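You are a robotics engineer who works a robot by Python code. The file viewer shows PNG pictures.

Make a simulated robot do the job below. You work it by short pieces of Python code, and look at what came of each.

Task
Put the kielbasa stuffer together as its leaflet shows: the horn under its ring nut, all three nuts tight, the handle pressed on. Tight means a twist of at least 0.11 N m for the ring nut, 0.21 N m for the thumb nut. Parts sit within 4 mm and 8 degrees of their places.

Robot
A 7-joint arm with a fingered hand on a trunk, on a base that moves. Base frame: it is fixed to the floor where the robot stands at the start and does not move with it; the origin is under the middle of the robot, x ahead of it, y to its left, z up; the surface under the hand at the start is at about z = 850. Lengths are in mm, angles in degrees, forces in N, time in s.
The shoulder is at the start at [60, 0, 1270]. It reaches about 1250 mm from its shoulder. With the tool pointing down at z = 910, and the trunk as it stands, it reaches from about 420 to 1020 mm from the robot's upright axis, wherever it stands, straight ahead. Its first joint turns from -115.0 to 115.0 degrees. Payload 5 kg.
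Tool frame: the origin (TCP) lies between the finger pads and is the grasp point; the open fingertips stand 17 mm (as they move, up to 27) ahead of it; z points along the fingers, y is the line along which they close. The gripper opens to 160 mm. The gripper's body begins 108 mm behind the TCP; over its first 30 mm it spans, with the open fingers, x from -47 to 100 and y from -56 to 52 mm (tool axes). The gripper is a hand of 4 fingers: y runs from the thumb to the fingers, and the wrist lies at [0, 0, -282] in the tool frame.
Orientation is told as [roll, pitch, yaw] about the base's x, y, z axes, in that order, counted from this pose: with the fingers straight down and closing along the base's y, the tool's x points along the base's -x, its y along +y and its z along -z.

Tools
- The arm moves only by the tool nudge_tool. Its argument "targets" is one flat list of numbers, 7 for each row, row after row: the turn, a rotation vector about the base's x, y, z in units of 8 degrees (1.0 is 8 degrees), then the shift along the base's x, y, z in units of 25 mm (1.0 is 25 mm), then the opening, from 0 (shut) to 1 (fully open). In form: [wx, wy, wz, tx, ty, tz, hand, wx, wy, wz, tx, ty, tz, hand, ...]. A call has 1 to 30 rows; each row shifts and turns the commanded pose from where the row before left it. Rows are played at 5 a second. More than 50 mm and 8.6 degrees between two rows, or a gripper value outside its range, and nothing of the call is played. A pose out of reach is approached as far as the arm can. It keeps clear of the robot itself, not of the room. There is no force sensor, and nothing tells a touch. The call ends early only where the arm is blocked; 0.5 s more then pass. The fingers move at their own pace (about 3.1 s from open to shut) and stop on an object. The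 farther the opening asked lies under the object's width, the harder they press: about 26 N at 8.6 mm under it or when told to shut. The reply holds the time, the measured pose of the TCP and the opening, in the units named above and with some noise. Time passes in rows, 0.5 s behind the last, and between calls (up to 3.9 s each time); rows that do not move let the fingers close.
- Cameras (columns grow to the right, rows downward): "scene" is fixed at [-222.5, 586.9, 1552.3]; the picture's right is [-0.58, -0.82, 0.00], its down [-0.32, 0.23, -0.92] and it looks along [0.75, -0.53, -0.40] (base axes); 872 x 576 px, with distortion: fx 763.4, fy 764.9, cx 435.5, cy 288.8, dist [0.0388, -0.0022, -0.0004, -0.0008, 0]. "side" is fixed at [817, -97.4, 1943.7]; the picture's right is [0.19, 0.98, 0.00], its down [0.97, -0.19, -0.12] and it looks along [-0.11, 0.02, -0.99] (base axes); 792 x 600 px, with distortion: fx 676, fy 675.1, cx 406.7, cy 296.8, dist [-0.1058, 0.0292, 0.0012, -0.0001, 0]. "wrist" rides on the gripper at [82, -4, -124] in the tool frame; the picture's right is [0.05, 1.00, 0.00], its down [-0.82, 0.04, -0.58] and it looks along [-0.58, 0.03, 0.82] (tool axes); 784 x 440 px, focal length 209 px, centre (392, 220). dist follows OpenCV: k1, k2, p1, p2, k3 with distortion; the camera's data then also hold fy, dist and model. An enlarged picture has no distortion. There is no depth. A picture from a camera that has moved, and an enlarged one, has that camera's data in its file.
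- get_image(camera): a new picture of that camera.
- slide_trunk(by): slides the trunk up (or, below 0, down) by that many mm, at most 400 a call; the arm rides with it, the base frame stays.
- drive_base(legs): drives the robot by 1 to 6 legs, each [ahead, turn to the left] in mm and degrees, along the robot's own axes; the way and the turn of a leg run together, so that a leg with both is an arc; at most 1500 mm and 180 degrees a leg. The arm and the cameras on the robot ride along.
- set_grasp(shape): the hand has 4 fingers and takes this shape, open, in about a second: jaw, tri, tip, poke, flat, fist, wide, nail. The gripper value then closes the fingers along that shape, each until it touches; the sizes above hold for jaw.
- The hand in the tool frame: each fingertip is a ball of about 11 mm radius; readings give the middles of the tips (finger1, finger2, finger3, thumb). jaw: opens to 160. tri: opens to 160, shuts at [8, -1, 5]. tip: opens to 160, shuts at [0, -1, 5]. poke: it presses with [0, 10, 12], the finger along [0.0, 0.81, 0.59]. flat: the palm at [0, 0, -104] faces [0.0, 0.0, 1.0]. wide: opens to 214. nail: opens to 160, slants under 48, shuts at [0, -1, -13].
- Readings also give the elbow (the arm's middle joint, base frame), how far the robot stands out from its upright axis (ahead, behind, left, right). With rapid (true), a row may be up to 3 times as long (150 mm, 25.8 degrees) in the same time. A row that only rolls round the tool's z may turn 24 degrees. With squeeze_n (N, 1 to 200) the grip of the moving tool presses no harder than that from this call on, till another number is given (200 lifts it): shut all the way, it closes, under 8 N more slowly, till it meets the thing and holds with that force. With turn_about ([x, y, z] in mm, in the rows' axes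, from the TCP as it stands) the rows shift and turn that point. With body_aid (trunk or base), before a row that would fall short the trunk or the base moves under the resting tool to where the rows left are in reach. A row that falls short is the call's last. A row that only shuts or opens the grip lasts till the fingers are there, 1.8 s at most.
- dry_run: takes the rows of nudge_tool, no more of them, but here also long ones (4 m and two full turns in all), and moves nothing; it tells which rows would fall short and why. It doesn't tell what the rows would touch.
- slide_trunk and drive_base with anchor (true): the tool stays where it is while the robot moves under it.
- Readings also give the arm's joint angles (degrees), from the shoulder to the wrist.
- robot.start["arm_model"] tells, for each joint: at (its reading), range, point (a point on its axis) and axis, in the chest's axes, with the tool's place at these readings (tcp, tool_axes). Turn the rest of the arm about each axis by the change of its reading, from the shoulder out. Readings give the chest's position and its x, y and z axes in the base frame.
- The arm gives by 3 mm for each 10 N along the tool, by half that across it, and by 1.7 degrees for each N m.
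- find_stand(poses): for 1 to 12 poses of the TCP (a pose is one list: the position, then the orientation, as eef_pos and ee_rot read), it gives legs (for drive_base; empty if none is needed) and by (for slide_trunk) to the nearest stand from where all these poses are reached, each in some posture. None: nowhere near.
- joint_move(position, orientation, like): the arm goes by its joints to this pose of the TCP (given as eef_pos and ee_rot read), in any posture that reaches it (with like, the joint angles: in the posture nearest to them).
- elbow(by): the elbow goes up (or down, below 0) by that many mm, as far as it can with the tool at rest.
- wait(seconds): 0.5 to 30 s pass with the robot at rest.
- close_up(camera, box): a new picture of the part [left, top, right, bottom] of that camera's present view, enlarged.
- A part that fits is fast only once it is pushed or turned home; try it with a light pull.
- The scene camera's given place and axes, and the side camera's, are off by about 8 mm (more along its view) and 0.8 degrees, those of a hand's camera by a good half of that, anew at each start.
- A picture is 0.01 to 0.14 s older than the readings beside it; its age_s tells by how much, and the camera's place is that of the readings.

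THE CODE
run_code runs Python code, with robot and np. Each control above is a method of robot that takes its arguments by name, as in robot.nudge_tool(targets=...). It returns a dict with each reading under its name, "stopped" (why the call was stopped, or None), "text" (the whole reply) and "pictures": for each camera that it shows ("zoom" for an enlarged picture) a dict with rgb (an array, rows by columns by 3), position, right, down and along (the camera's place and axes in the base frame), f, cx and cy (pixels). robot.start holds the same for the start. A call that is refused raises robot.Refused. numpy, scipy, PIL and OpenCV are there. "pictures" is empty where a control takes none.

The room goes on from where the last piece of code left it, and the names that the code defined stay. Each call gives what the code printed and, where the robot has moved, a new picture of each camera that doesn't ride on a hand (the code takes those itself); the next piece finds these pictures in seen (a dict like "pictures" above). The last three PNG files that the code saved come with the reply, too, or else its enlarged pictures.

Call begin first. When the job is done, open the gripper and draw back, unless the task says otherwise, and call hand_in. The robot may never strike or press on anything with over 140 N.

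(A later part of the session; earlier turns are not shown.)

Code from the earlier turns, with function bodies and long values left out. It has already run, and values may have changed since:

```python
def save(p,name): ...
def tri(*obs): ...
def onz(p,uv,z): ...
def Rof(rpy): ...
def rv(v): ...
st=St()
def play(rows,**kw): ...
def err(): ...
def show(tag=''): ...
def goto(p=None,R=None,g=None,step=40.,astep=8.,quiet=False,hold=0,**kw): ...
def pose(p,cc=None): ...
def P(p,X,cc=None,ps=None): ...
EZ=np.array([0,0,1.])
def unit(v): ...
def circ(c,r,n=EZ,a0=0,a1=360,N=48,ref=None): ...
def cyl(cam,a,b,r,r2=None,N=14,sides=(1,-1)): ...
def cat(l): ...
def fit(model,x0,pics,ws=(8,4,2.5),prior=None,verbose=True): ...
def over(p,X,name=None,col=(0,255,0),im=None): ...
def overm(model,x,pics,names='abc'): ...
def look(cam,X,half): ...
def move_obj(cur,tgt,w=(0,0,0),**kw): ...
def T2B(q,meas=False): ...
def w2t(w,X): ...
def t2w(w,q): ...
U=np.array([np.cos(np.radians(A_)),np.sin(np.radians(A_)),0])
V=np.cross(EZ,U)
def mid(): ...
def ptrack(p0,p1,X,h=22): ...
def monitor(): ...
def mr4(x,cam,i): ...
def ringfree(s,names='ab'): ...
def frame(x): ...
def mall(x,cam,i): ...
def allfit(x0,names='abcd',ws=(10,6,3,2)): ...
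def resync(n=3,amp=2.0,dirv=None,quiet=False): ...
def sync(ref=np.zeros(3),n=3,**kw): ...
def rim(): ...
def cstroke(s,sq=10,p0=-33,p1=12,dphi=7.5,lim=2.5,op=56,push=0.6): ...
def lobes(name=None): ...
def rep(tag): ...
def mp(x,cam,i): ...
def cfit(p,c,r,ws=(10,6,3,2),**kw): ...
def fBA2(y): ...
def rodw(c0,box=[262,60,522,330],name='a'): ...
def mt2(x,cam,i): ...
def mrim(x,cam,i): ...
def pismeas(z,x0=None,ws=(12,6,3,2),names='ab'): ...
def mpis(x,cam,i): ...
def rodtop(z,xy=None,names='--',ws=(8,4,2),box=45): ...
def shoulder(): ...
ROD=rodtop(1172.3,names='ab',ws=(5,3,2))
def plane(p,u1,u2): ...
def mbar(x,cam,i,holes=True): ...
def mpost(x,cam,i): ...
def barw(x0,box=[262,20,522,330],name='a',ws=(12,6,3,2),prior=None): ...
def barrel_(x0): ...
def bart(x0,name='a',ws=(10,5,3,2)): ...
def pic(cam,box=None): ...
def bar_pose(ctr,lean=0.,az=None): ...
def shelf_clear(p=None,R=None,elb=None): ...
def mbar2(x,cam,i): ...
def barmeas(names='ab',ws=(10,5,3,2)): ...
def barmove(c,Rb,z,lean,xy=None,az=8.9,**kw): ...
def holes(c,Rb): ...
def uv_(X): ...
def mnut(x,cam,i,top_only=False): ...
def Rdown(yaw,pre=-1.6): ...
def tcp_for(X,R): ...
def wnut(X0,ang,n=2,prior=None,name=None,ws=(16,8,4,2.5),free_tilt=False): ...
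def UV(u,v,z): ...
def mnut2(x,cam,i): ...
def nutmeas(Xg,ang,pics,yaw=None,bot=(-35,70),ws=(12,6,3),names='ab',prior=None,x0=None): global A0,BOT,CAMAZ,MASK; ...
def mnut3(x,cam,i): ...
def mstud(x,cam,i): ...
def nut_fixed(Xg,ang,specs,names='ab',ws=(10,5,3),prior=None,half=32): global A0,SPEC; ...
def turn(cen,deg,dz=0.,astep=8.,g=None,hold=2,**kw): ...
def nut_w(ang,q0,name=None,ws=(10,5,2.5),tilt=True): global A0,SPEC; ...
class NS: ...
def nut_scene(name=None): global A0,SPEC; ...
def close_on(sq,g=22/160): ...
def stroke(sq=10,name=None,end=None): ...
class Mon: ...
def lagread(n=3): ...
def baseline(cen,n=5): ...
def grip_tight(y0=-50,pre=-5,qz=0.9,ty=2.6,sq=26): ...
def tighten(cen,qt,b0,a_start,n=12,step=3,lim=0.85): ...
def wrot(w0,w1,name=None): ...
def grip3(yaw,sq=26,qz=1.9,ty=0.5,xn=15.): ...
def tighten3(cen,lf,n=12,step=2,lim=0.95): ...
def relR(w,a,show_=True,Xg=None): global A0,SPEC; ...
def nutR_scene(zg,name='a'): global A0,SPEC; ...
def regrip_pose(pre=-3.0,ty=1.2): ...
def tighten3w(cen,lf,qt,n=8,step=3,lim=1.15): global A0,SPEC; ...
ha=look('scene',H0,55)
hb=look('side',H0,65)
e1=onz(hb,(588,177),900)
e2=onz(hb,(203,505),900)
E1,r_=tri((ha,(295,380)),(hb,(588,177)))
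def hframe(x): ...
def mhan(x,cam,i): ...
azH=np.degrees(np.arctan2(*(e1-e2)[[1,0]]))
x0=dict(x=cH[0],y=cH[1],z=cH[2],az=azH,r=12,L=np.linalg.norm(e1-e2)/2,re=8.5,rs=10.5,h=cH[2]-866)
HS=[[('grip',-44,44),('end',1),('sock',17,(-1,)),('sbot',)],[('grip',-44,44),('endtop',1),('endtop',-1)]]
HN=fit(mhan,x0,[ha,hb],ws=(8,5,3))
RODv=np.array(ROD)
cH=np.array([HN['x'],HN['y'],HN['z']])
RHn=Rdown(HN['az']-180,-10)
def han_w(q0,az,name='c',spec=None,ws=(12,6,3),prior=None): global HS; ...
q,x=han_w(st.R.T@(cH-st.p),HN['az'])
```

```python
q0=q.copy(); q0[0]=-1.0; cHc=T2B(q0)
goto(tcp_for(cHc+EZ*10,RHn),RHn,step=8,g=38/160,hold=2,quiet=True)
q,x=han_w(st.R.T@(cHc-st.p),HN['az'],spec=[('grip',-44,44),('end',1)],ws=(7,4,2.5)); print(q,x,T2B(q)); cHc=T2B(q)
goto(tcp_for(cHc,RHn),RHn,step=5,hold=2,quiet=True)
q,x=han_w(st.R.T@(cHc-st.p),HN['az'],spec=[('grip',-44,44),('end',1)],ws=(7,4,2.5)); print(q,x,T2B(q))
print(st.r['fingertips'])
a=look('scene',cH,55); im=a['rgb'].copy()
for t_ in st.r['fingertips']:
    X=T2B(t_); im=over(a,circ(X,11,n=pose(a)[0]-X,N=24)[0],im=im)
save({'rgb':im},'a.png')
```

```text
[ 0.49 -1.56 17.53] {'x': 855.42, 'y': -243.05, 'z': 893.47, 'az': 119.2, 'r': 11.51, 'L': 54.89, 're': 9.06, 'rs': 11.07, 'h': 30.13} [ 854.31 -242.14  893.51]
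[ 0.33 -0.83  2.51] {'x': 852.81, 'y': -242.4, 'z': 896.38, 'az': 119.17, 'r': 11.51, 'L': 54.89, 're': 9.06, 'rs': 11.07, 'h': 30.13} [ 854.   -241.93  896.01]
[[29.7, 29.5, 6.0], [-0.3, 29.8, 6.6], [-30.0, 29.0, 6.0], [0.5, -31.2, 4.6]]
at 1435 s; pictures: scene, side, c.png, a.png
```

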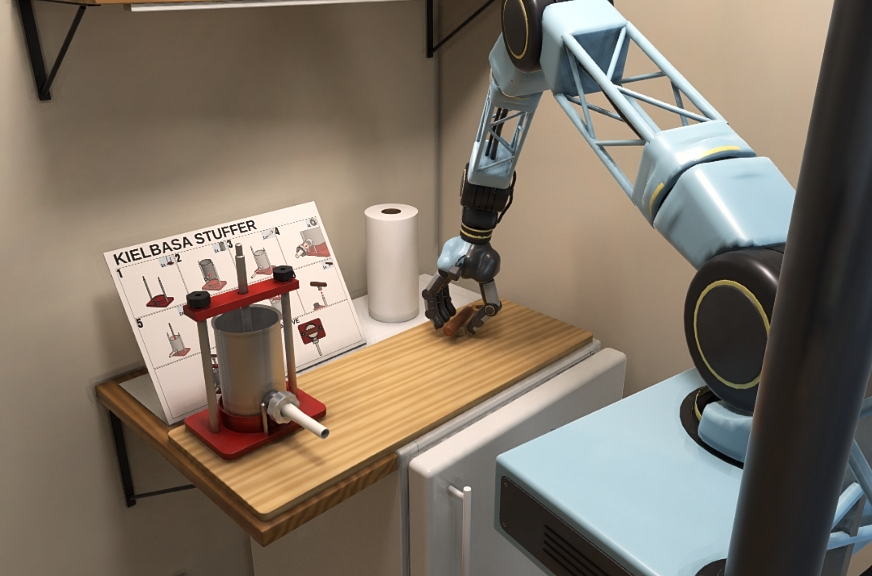

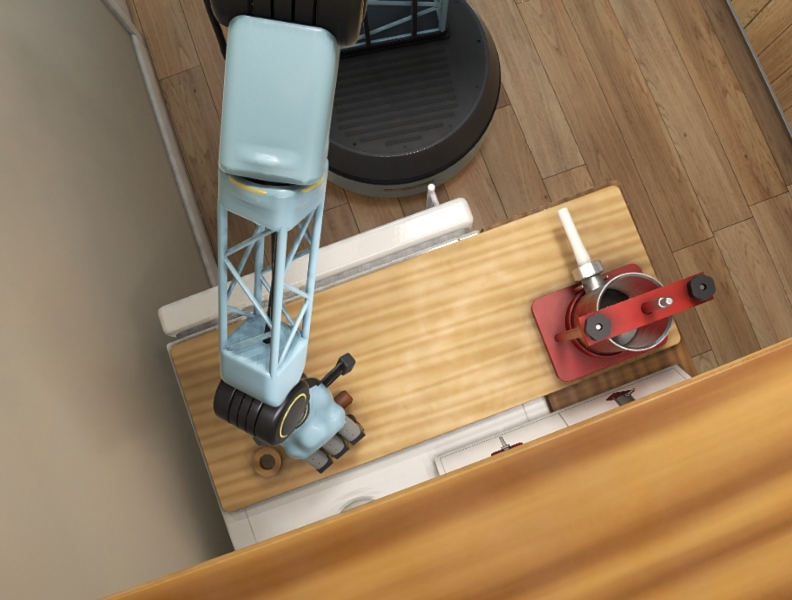

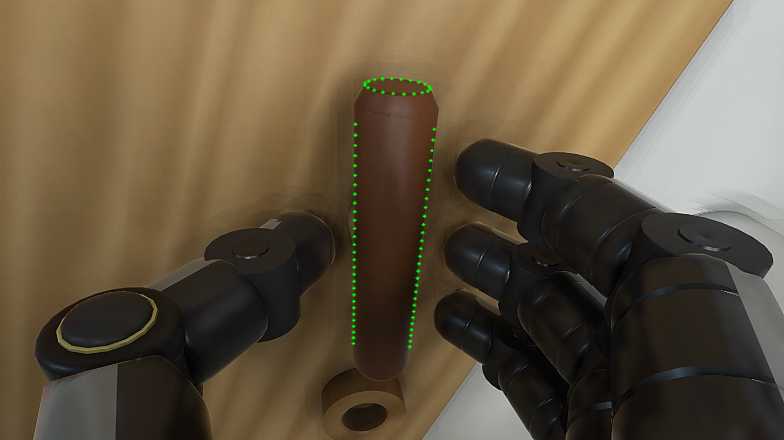

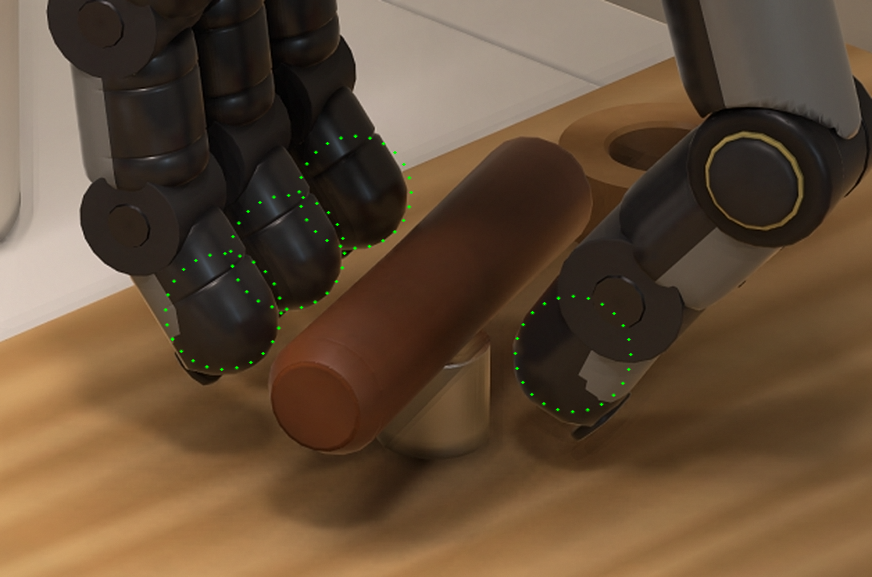

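```python
goto(st.p+st.R@np.array([0.2,0.2,-2.0]),hold=2,quiet=True)
play([[0,0,0,0,0,0,28/160]]*3,squeeze_n=6)
play([[0,0,0,0,0,0,12/160]]*6,squeeze_n=6); print(st.r['opening'],st.r['fingertips'])
play([[0,0,0,0,0,0,10/160]]*4,squeeze_n=18); print(st.r['opening'],st.r['fingertips'])
goto(st.p+EZ*25,step=6,hold=2)
HQ=np.array([0.1,-0.8,4.5])
HS=[[('grip',-10,44,(1,)),('grip',10,44,(-1,)),('end',1),('sbot',)]]
a=look('scene',T2B(HQ)-EZ*8,50); save(a,'a.png')
q,x=han_w(HQ,HN['az'],spec=[('grip',-44,44),('end',1)],ws=(7,4,2.5)); print(q,x)
```

```text
21.2 [[30.3, 19.0, 5.3], [0.3, 20.0, 6.0], [-29.6, 20.5, 6.2], [0.1, -23.1, 3.9]]
20.5 [[30.3, 19.0, 5.3], [-0.1, 19.5, 6.1], [-30.4, 19.7, 5.7], [0.0, -21.9, 4.2]]
 pos [ 854.3 -242.9  926. ] rpy [ 10.1  -0.2 -60.7] open 20.5 | err [ 0.03 -0.96  0.37] [-0.13 -0.18  0.2 ] | J [ 14.7  57.4  -8.5  79.1  23.3  39.2 -65.5]
[ 0.68 -0.43  2.57] {'x': 853.99, 'y': -242.3, 'z': 923.39, 'az': 120.75, 'r': 11.51, 'L': 54.89, 're': 9.06, 'rs': 11.07, 'h': 30.13}
at 1441 s; pictures: scene, side, a.png, c.png
```

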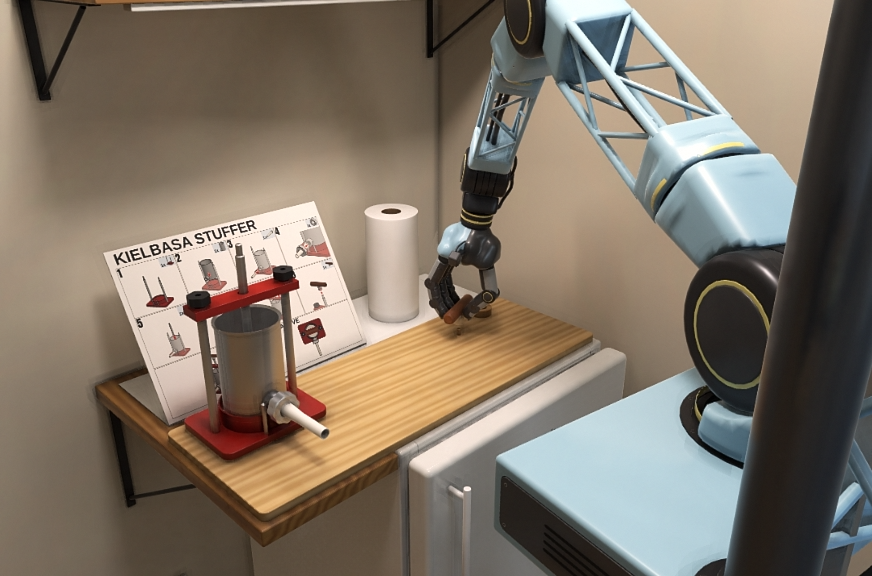

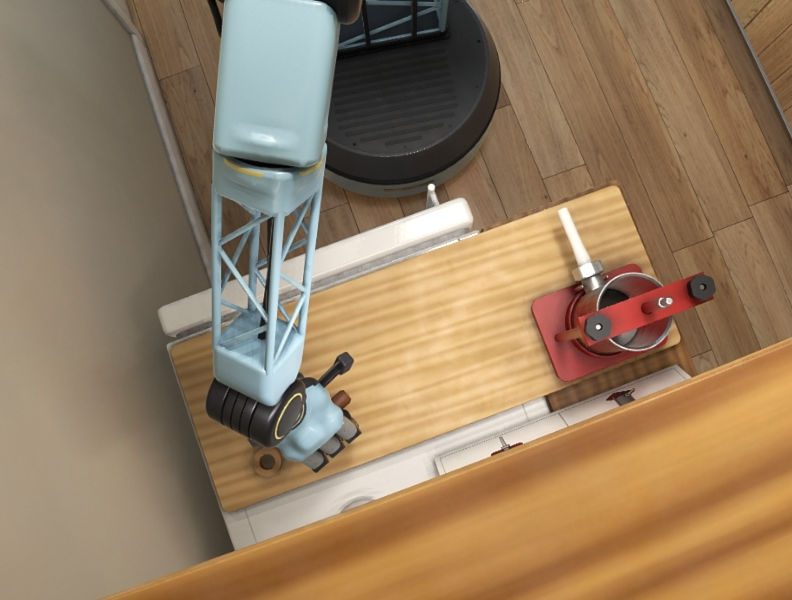

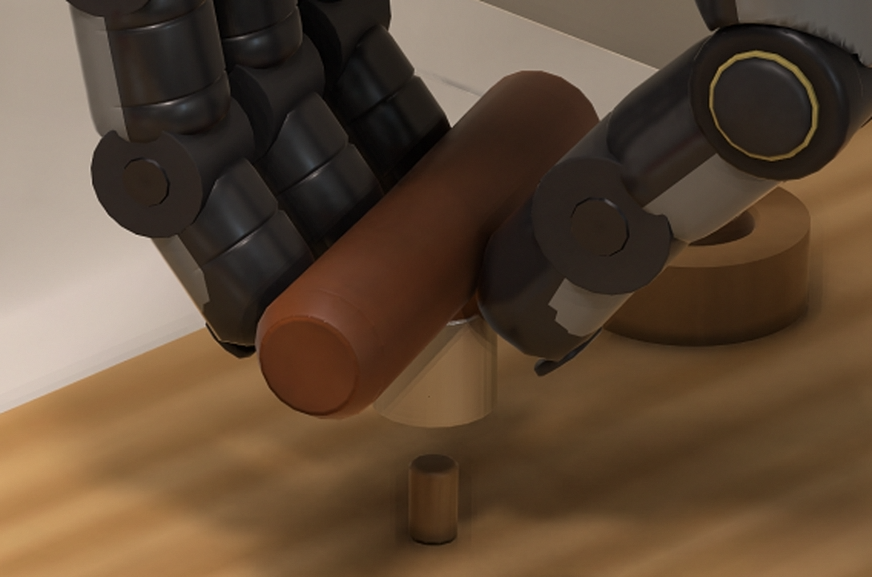

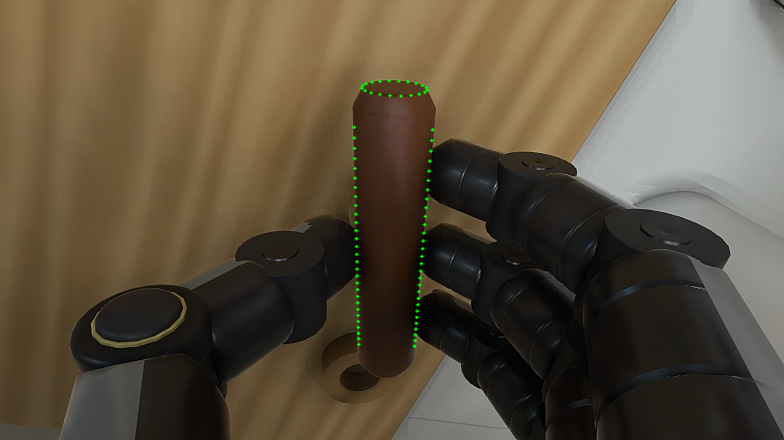

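```python
HQ=np.array([0.6,-0.45,2.8])
goto(st.p+EZ*70,step=20,quiet=True)
Rt=rv([0,0,98.95-120.75])@st.R
goto(UV(-80,-330,1120),Rt,step=30,quiet=True)
goto(UV(-100,-170,1222),step=30,quiet=True)
goto(UV(-60,0,1222),step=25,quiet=True); sync(); show(); print(shelf_clear(),st.r['elbow'])
a=look('scene',T2B(HQ)-EZ*12,50); b=look('side',T2B(HQ),60); save(a,'a.png'); save(b,'b.png')
q,x=han_w(HQ,98.95,spec=[('grip',-44,44),('end',1)],ws=(7,4,2.5)); print(q,x)
```

```text
free-air error (U,V,z) [ 0.5  -1.48 -1.4 ] rot [-0.2  0.   0.5]
 pos [ 732.4  203.1 1222.3] rpy [ 10.   -0.2 -82.2] open 20.5 | err [-1.43  0.3   1.7 ] [-0.  0.  0.] | J [-34.6  24.9 -22.5  99.1  10.7  48.1   0.9]
(110.5, 9.7) [278.1, 127.3, 1703.1]
[ 0.9  -0.51  1.16] {'x': 731.98, 'y': 203.95, 'z': 1221.07, 'az': 98.97, 'r': 11.51, 'L': 54.89, 're': 9.06, 'rs': 11.07, 'h': 30.13}
at 1451 s; pictures: scene, side, a.png, b.png, c.png
```

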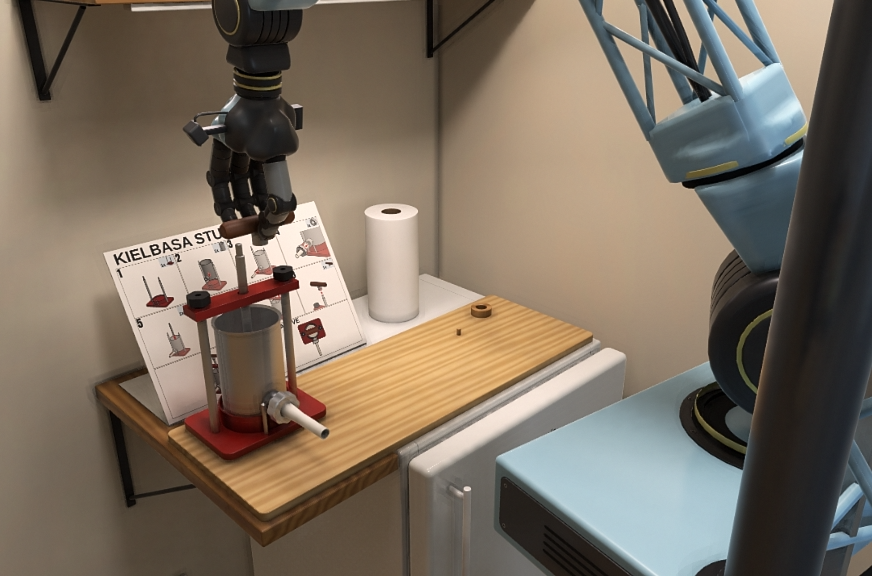

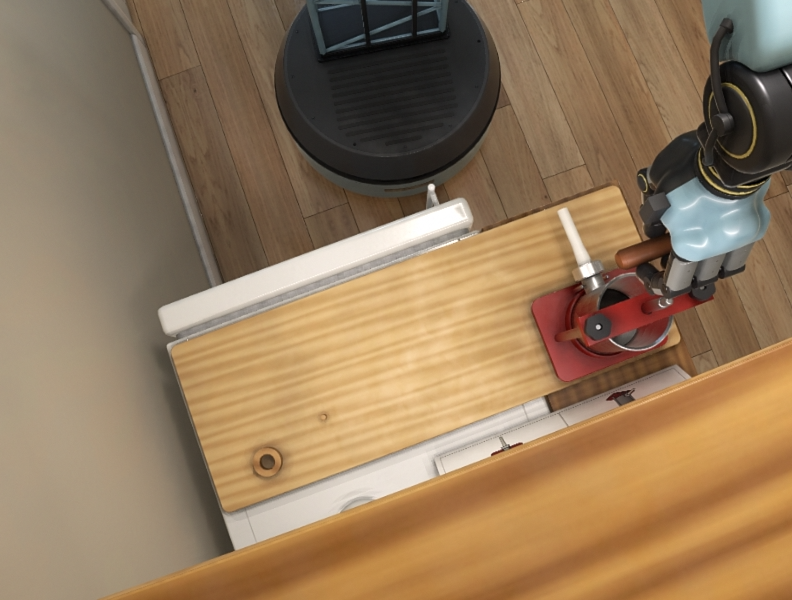

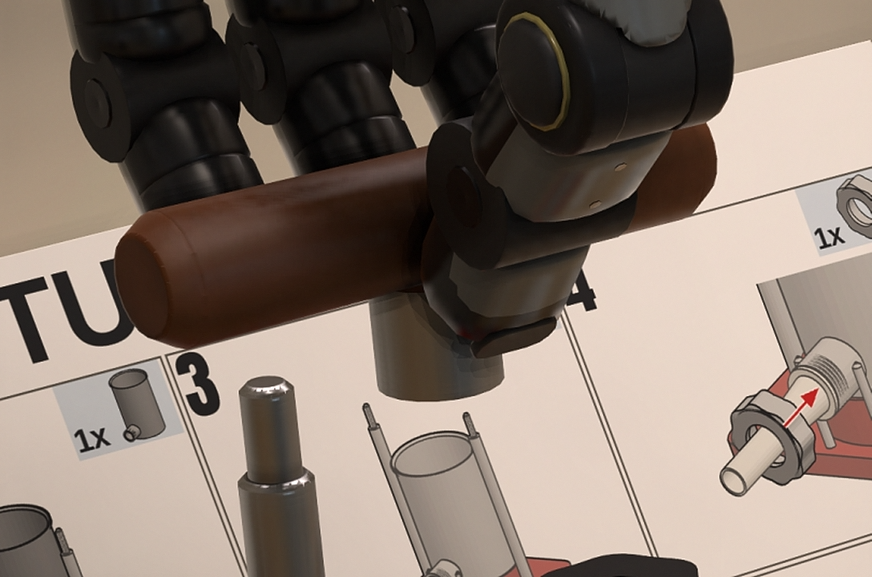

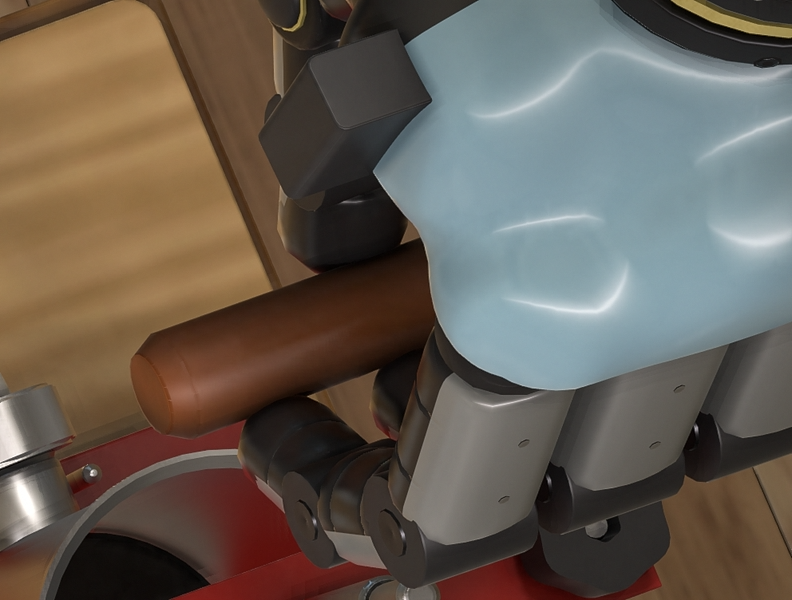

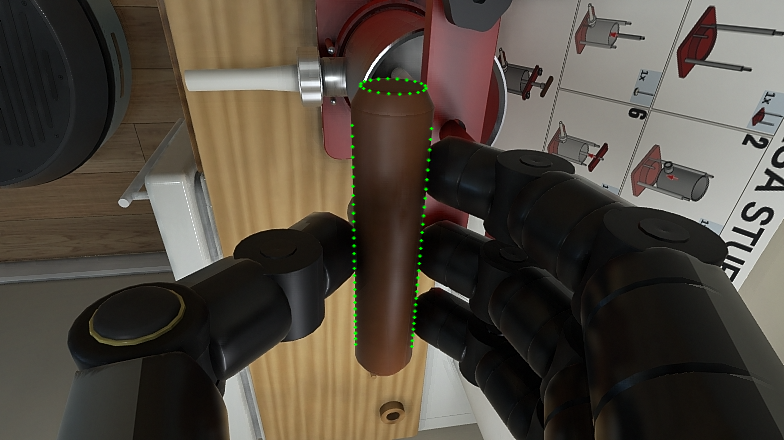

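```python
def han_fixed(Xg,pics,g0=None,names='ab',ws=(14,8,4,3),specs=None):
    global HS
    HS=specs or [[('grip',2,45,(1,)),('grip',14,45,(-1,)),('grip',-45,-38,(-1,)),('end',1),('sock',15,(1,)),('sock',27,(-1,)),('sbot',)],[('grip',-45,-12),('end',-1)]]
    x0=dict(HN); x0.update(x=Xg[0],y=Xg[1],z=Xg[2],az=98.95,pit=0,rol=0); x0.update(g0 or {})
    x=fit(mhan,x0,pics,ws=ws,prior=dict(r=1e-3,L=1e-3,re=1e-3,rs=.3,h=.3)); overm(mhan,x,pics,names)
    c,Rh=hframe(x); print('axis n (U,V)',np.degrees([Rh[:,2]@U,Rh[:,2]@V]).round(2),'socket bottom',(c-Rh[:,2]*x['h']).round(2))
    return x
xh_=han_fixed(T2B([0.8,-.5,2]),[a,b])
def mrod(x,cam,i):
    c=np.array([x['x'],x['y'],x['z']]); l=[circ(c,x['rt'],N=20)]
    if i==0: l+=[cyl(cam,c-EZ*3,c-EZ*15,x['r'],N=10),cyl(cam,c-EZ*21,c-EZ*34,x['R'],N=10)]
    return cat(l)
ar=look('scene',RODv-EZ*10,30)
xr=fit(mrod,dict(x=RODv[0],y=RODv[1],z=RODv[2],rt=3.6,r=5,R=7),[ar],ws=(10,5,3),prior=dict(x=.01)); overm(mrod,xr,[ar],'c')
```

```text
{'x': 734.0, 'y': 203.7, 'z': 1219.01, 'az': 98.83, 'r': 11.51, 'L': 54.89, 're': 9.06, 'rs': 10.91, 'h': 30.38, 'pit': -0.53, 'rol': 0.42} med res 0.34 n 135
axis n (U,V) [ 0.42 -0.53] socket bottom [ 733.74  203.94 1188.63]
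{'x': 792.25, 'y': 213.98, 'z': 1173.04, 'rt': 3.24, 'r': 4.91, 'R': 6.9} med res 0.14 n 66
at 1451 s; pictures: a.png, b.png, c.png
```

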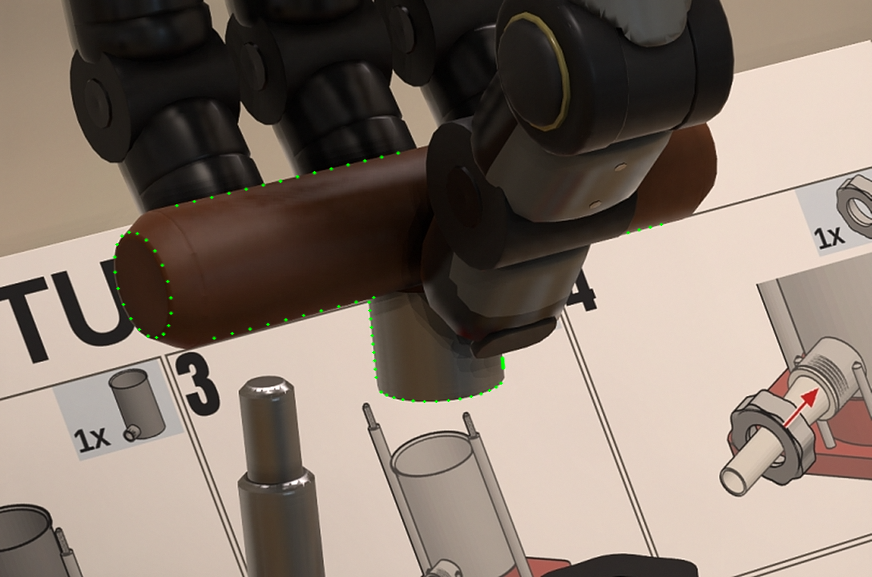

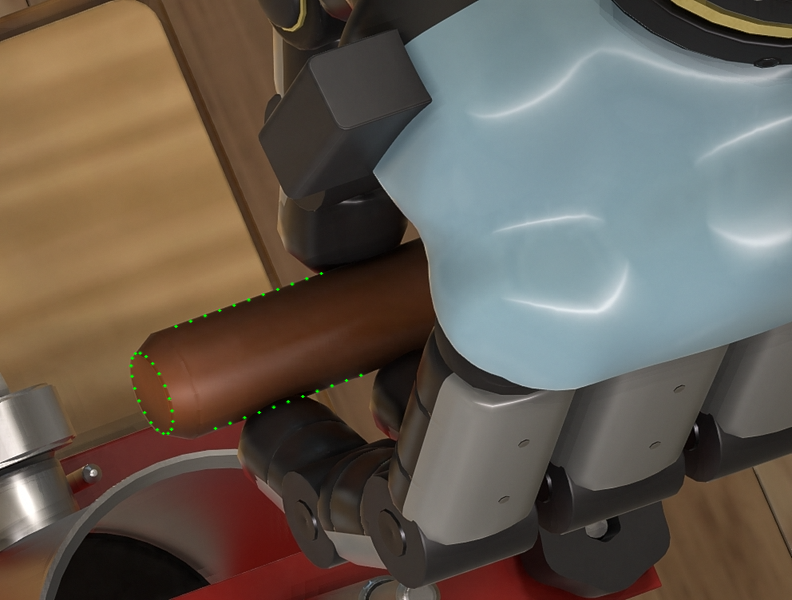

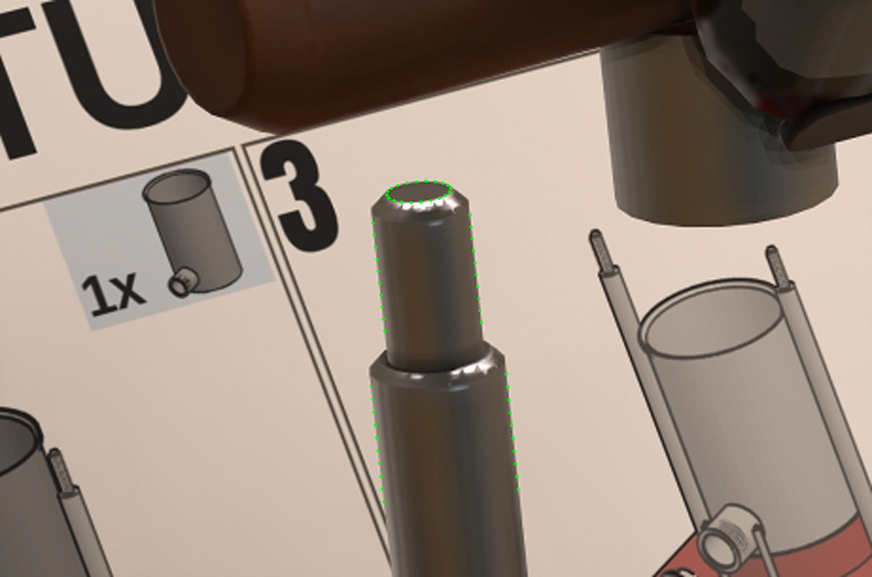

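```python
c_,Rh_=hframe(xh_); HQf=st.R.T@(c_-st.p); print(HQf)   # handle centre in tool frame, in the fixed cameras' terms
goto(st.p-U*40,step=20,hold=2,quiet=True)
ar=look('scene',RODv-EZ*10,30); br=look('side',RODv,25)
xr=fit(mrod,dict(x=792.25,y=213.9,z=1173,rt=3.3,r=4.9,R=6.9),[ar,br],ws=(12,6,3)); overm(mrod,xr,[ar,br],'-c')
RT=np.array([xr['x'],xr['y'],xr['z']])
n_=Rh_[:,2]; wv=np.degrees(np.cross(n_,EZ))+EZ*(98.95-xh_['az']); print(wv)
move_obj(T2B(HQf),RT+EZ*(30.3+12),wv,step=20,quiet=True)
move_obj(T2B(HQf),RT+EZ*(30.3+5),step=5,hold=2); print(shelf_clear(),st.r['elbow'])
a=look('scene',T2B(HQf)-EZ*16,50); b=look('side',T2B(HQf),60)
xh2_=han_fixed(T2B(HQf),[a,b],ws=(12,6,3)); print('rod',RT)
```

```text
[0.87 0.01 1.61]
{'x': 792.61, 'y': 213.84, 'z': 1172.64, 'rt': 3.61, 'r': 4.92, 'R': 6.89} med res 0.26 n 71
[-0.46 -0.5   0.12]
 pos [ 790.7  214.5 1211.3] rpy [ 10.5  -0.4 -82.4] open 20.5 | err [-1.73  1.55  1.76] [ 0.33 -0.03 -0.32] | J [-32.7  31.6 -22.3  90.   12.6  50.5  -0.3]
(54.6, 8.9) [321.6, 143.8, 1677.9]
{'x': 792.43, 'y': 215.4, 'z': 1207.84, 'az': 99.12, 'r': 11.51, 'L': 54.89, 're': 9.06, 'rs': 10.87, 'h': 30.28, 'pit': -0.04, 'rol': 0.52} med res 0.34 n 135
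axis n (U,V) [ 0.52 -0.04] socket bottom [ 792.16  215.38 1177.56]
rod [ 792.61  213.84 1172.64]
at 1455 s; pictures: scene, side, c.png, a.png, b.png
```

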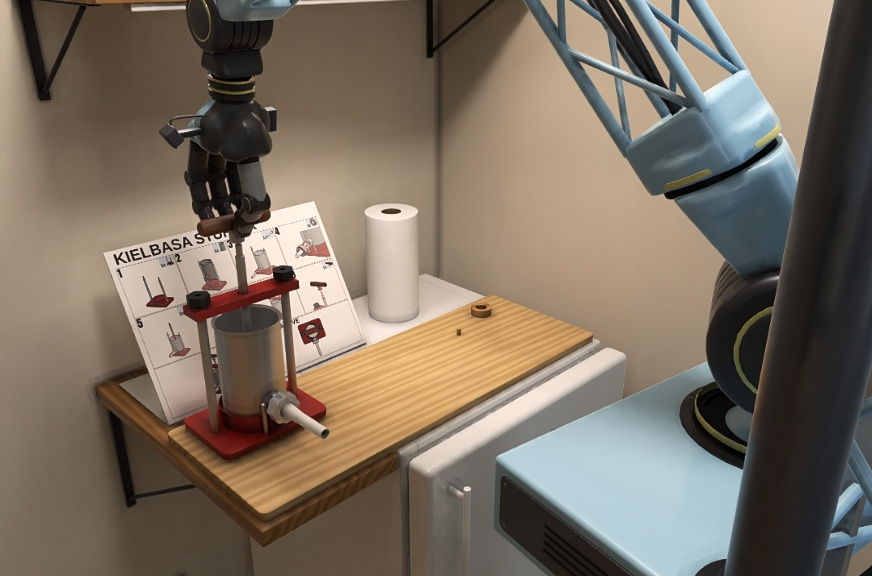

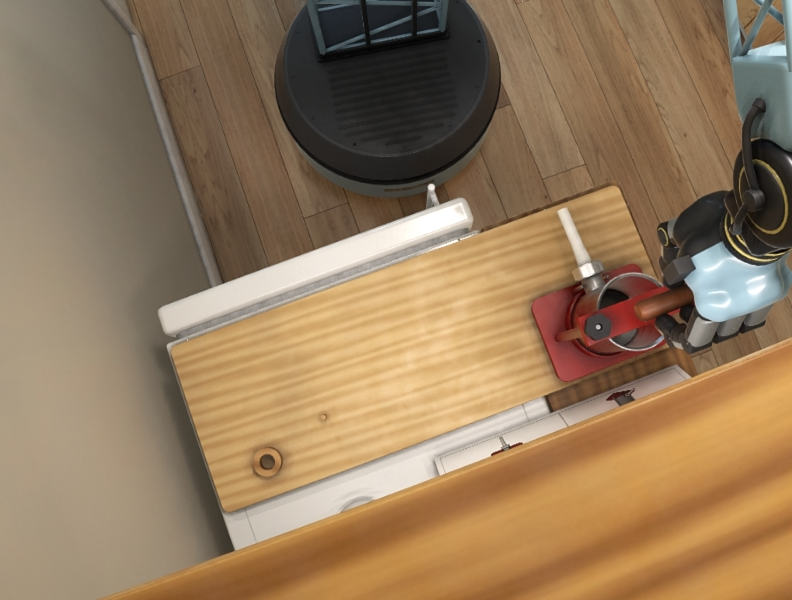

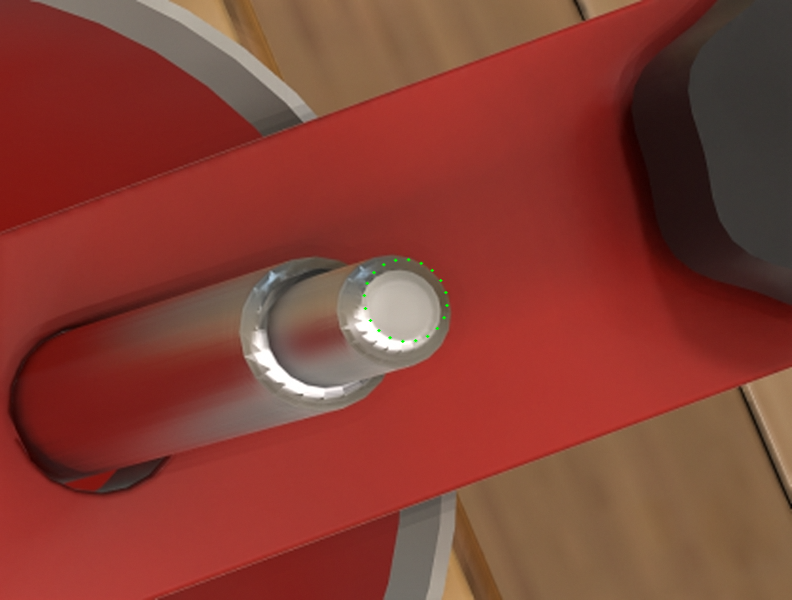

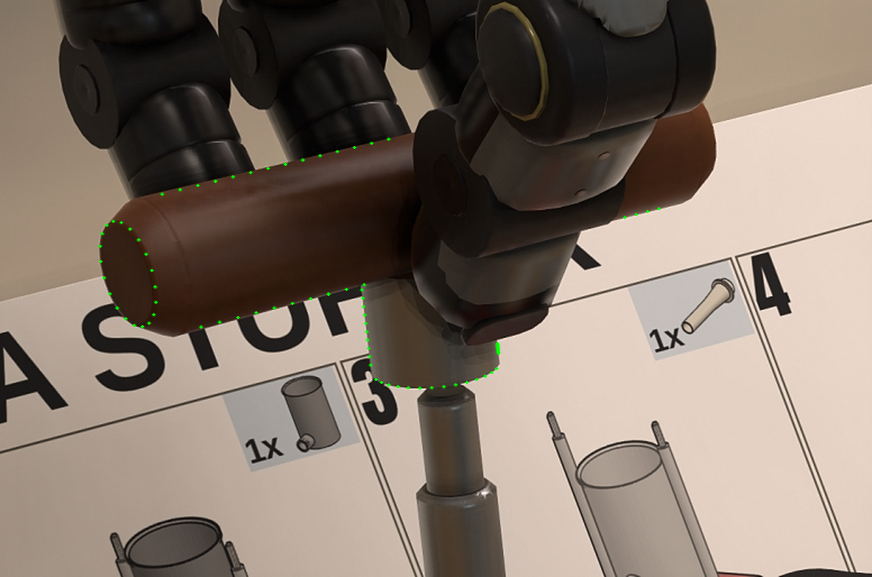

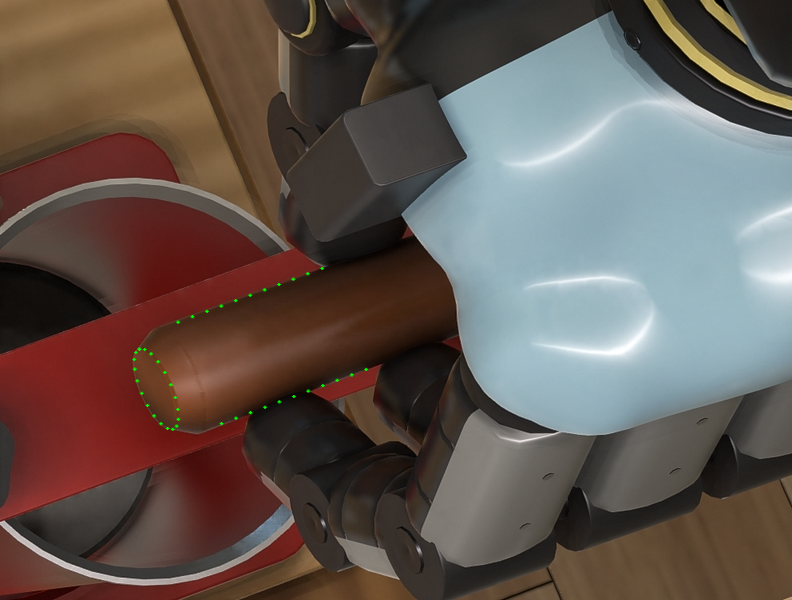

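```python
us=P(ar,np.array([792.25,213.98,1173.04]))[0]
RT,r_=tri((ar,us),(br,(400,308))); print(RT,r_)
c_,Rh_=hframe(xh2_); sb_=c_-Rh_[:,2]*xh2_['h']
goto(st.p+np.r_[(RT-sb_)[:2],-2.5],step=3,hold=3,quiet=True)
def hm(Xg,g0=None):
    global a,b
    a=look('scene',np.r_[RT[:2],1182],50); b=look('side',np.r_[RT[:2],1195],60)
    x=han_fixed(Xg,[a,b],g0=g0,ws=(12,6,3)); c,Rh=hframe(x); return x,c,c-Rh[:,2]*x['h']
x,c_,sb_=hm(np.r_[RT[:2],1205.3])
d=(RT-sb_)[:2]; print('d',d)
if np.linalg.norm(d)>.3: goto(st.p+np.r_[d,0],hold=1,quiet=True)
zc=c_[2]
for k in range(5):
    goto(st.p-EZ*2.2,step=3,hold=2,quiet=True); zc-=2.2
    x,c_,sb_=hm(np.r_[RT[:2],c_[2]-1.5]); print('   expected',round(zc,2),st.r['opening'],err()[0].round(1))
    if c_[2]-zc>1.3: break
```

```text
[ 793.28  213.43 1172.57] [0.2, 0.2]
{'x': 794.19, 'y': 213.38, 'z': 1205.66, 'az': 98.94, 'r': 11.51, 'L': 54.89, 're': 9.06, 'rs': 10.88, 'h': 30.31, 'pit': 0.03, 'rol': 0.24} med res 0.33 n 135
axis n (U,V) [0.24 0.03] socket bottom [ 794.07  213.34 1175.35]
d [-0.79  0.08]
{'x': 792.81, 'y': 212.84, 'z': 1203.59, 'az': 98.97, 'r': 11.51, 'L': 54.89, 're': 9.06, 'rs': 10.9, 'h': 30.33, 'pit': -0.01, 'rol': 0.39} med res 0.42 n 135
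axis n (U,V) [ 0.39 -0.01] socket bottom [ 792.61  212.81 1173.26]
   expected 1203.46 20.5 [-0.8 -0.6  2.8]
{'x': 792.98, 'y': 213.07, 'z': 1201.03, 'az': 98.95, 'r': 11.51, 'L': 54.89, 're': 9.06, 'rs': 10.9, 'h': 30.3, 'pit': -0.02, 'rol': 0.58} med res 0.43 n 134
axis n (U,V) [ 0.58 -0.02] socket bottom [ 792.68  213.03 1170.73]
   expected 1201.26 20.5 [-1.8  0.6  2.1]
{'x': 793.29, 'y': 213.17, 'z': 1198.38, 'az': 98.8, 'r': 11.51, 'L': 54.89, 're': 9.06, 'rs': 10.97, 'h': 30.29, 'pit': 0.04, 'rol': -0.46} med res 0.38 n 134
axis n (U,V) [-0.46  0.04] socket bottom [ 793.53  213.19 1168.09]
   expected 1199.06 20.5 [0.2 1.9 2. ]
{'x': 792.86, 'y': 213.01, 'z': 1196.15, 'az': 99.25, 'r': 11.51, 'L': 54.89, 're': 9.06, 'rs': 10.92, 'h': 30.32, 'pit': -0.31, 'rol': -0.32} med res 0.46 n 135
axis n (U,V) [-0.32 -0.31] socket bottom [ 793.    213.2  1165.83]
   expected 1196.86 20.5 [-1.1  1.   1.9]
{'x': 793.01, 'y': 213.07, 'z': 1194.19, 'az': 99.19, 'r': 11.51, 'L': 54.89, 're': 9.06, 'rs': 10.9, 'h': 30.28, 'pit': -0.27, 'rol': 0.57} med res 0.36 n 135
axis n (U,V) [ 0.57 -0.27] socket bottom [ 792.69  213.16 1163.91]
   expected 1194.66 20.5 [-0.9  1.   1.7]
at 1460 s; pictures: scene, side, a.png, b.png
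```

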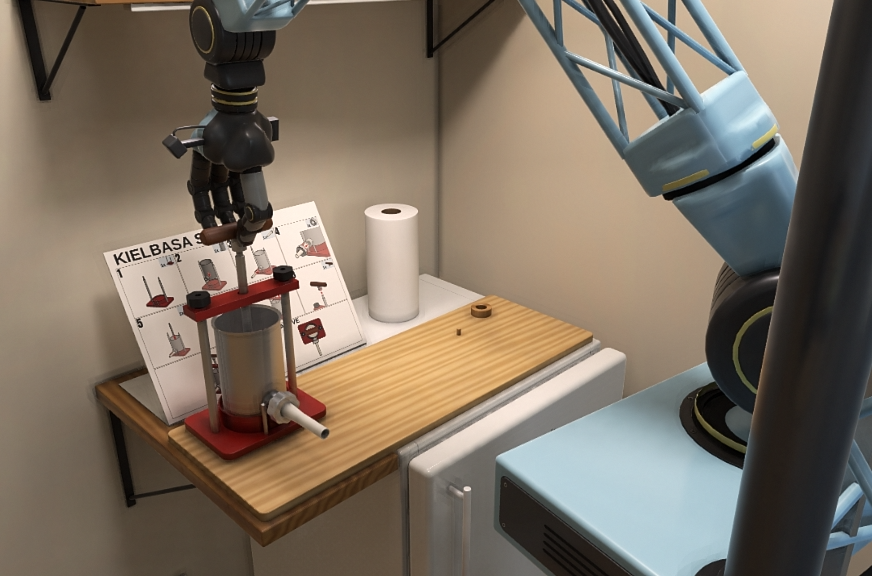

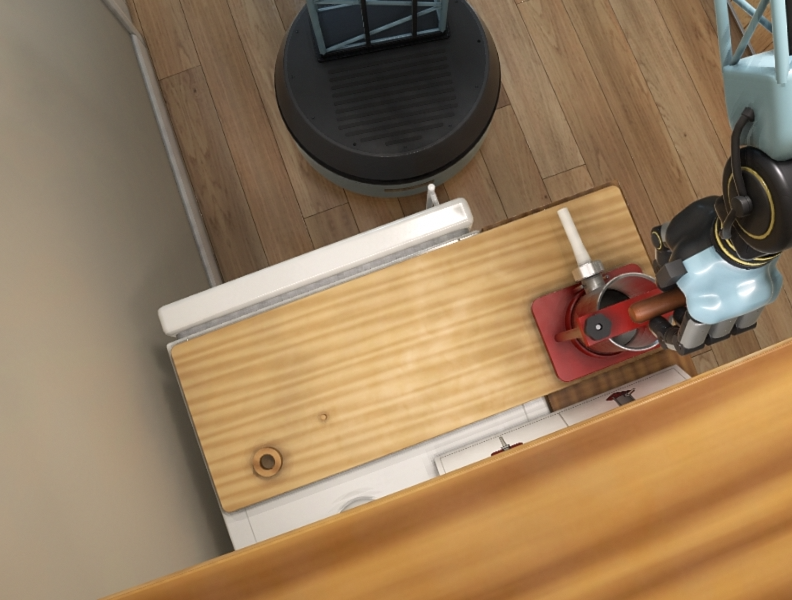

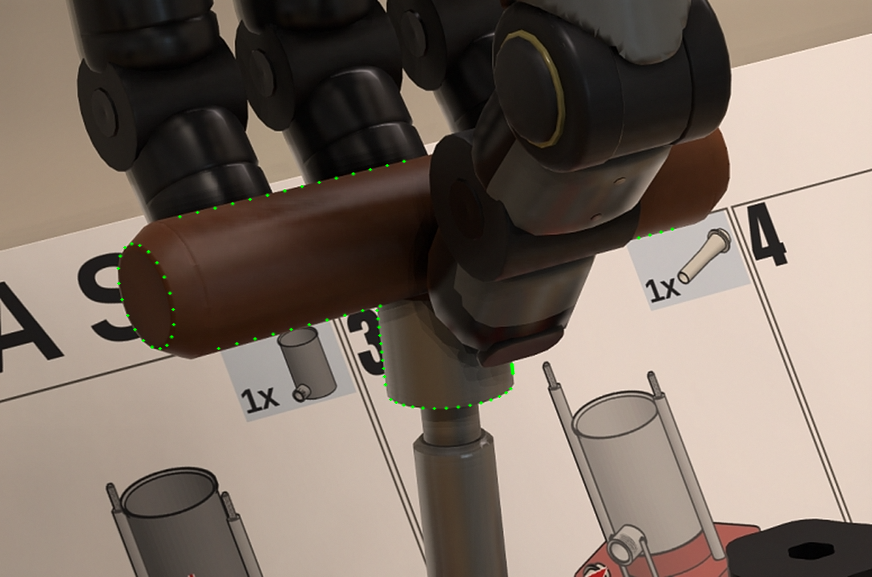

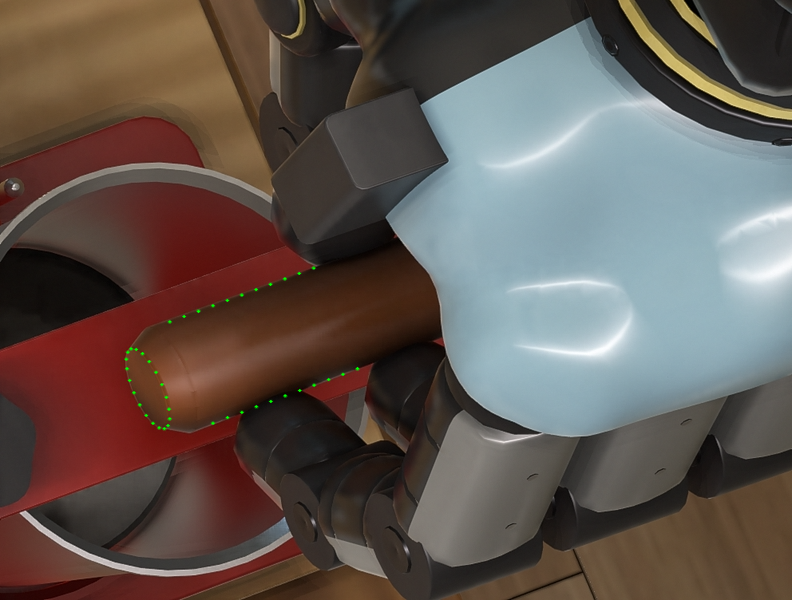

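```python
zc=c_[2]; goto(st.p+np.array([0.2,0.2,0]),quiet=True)
for k in range(7):
    goto(st.p-EZ*1.6,step=3,hold=2,quiet=True); zc-=1.6
    x,c_,sb_=hm(np.r_[RT[:2],c_[2]-0.8]); print('   expected',round(zc,2),st.r['opening'],err()[0].round(1))
    if c_[2]-zc>2.5: break
print(st.r['fingertips'])
```

```text
{'x': 793.57, 'y': 213.47, 'z': 1192.12, 'az': 99.14, 'r': 11.51, 'L': 54.89, 're': 9.06, 'rs': 10.89, 'h': 30.31, 'pit': -0.15, 'rol': 0.47} med res 0.37 n 135
axis n (U,V) [ 0.47 -0.15] socket bottom [ 793.31  213.51 1161.81]
   expected 1192.59 20.4 [0.3 0.8 1.7]
{'x': 793.85, 'y': 213.67, 'z': 1190.47, 'az': 98.56, 'r': 11.51, 'L': 54.89, 're': 9.06, 'rs': 10.9, 'h': 30.34, 'pit': 0.33, 'rol': 0.26} med res 0.39 n 135
axis n (U,V) [0.26 0.33] socket bottom [ 793.74  213.48 1160.13]
   expected 1190.99 19.6 [0.  0.9 2.2]
{'x': 793.36, 'y': 213.3, 'z': 1189.1, 'az': 98.68, 'r': 11.51, 'L': 54.89, 're': 9.06, 'rs': 10.87, 'h': 30.32, 'pit': 0.16, 'rol': 1.03} med res 0.4 n 135
axis n (U,V) [1.03 0.16] socket bottom [ 792.83  213.13 1158.79]
   expected 1189.39 19.6 [0.5 1.6 2.4]
{'x': 793.83, 'y': 213.57, 'z': 1187.77, 'az': 98.37, 'r': 11.51, 'L': 54.89, 're': 9.06, 'rs': 10.87, 'h': 30.38, 'pit': 0.32, 'rol': 0.52} med res 0.36 n 134
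axis n (U,V) [0.52 0.31] socket bottom [ 793.58  213.36 1157.39]
   expected 1187.79 19.6 [0.3 1.  1.5]
{'x': 793.17, 'y': 213.16, 'z': 1186.4, 'az': 98.6, 'r': 11.51, 'L': 54.89, 're': 9.06, 'rs': 10.87, 'h': 30.37, 'pit': 0.12, 'rol': 0.86} med res 0.42 n 135
axis n (U,V) [0.86 0.11] socket bottom [ 792.73  213.03 1156.03]
   expected 1186.19 19.6 [-0.9  0.4  1.8]
{'x': 793.55, 'y': 213.56, 'z': 1184.67, 'az': 98.68, 'r': 11.51, 'L': 54.89, 're': 9.06, 'rs': 10.88, 'h': 30.43, 'pit': 0.4, 'rol': 0.47} med res 0.37 n 133
axis n (U,V) [0.47 0.4 ] socket bottom [ 793.34  213.31 1154.24]
   expected 1184.59 19.6 [-0.7  1.   2.2]
{'x': 793.5, 'y': 213.07, 'z': 1185.17, 'az': 98.27, 'r': 11.51, 'L': 54.89, 're': 9.06, 'rs': 10.91, 'h': 30.39, 'pit': -0.27, 'rol': -0.17} med res 0.44 n 134
axis n (U,V) [-0.17 -0.27] socket bottom [ 793.57  213.22 1154.78]
   expected 1182.99 19.6 [-1.   0.6  4.1]
[[29.3, 18.4, 7.7], [-0.1, 19.5, 6.1], [-30.4, 19.7, 5.7], [0.0, -21.9, 4.2]]
at 1465 s; pictures: scene, side, a.png, b.png
```

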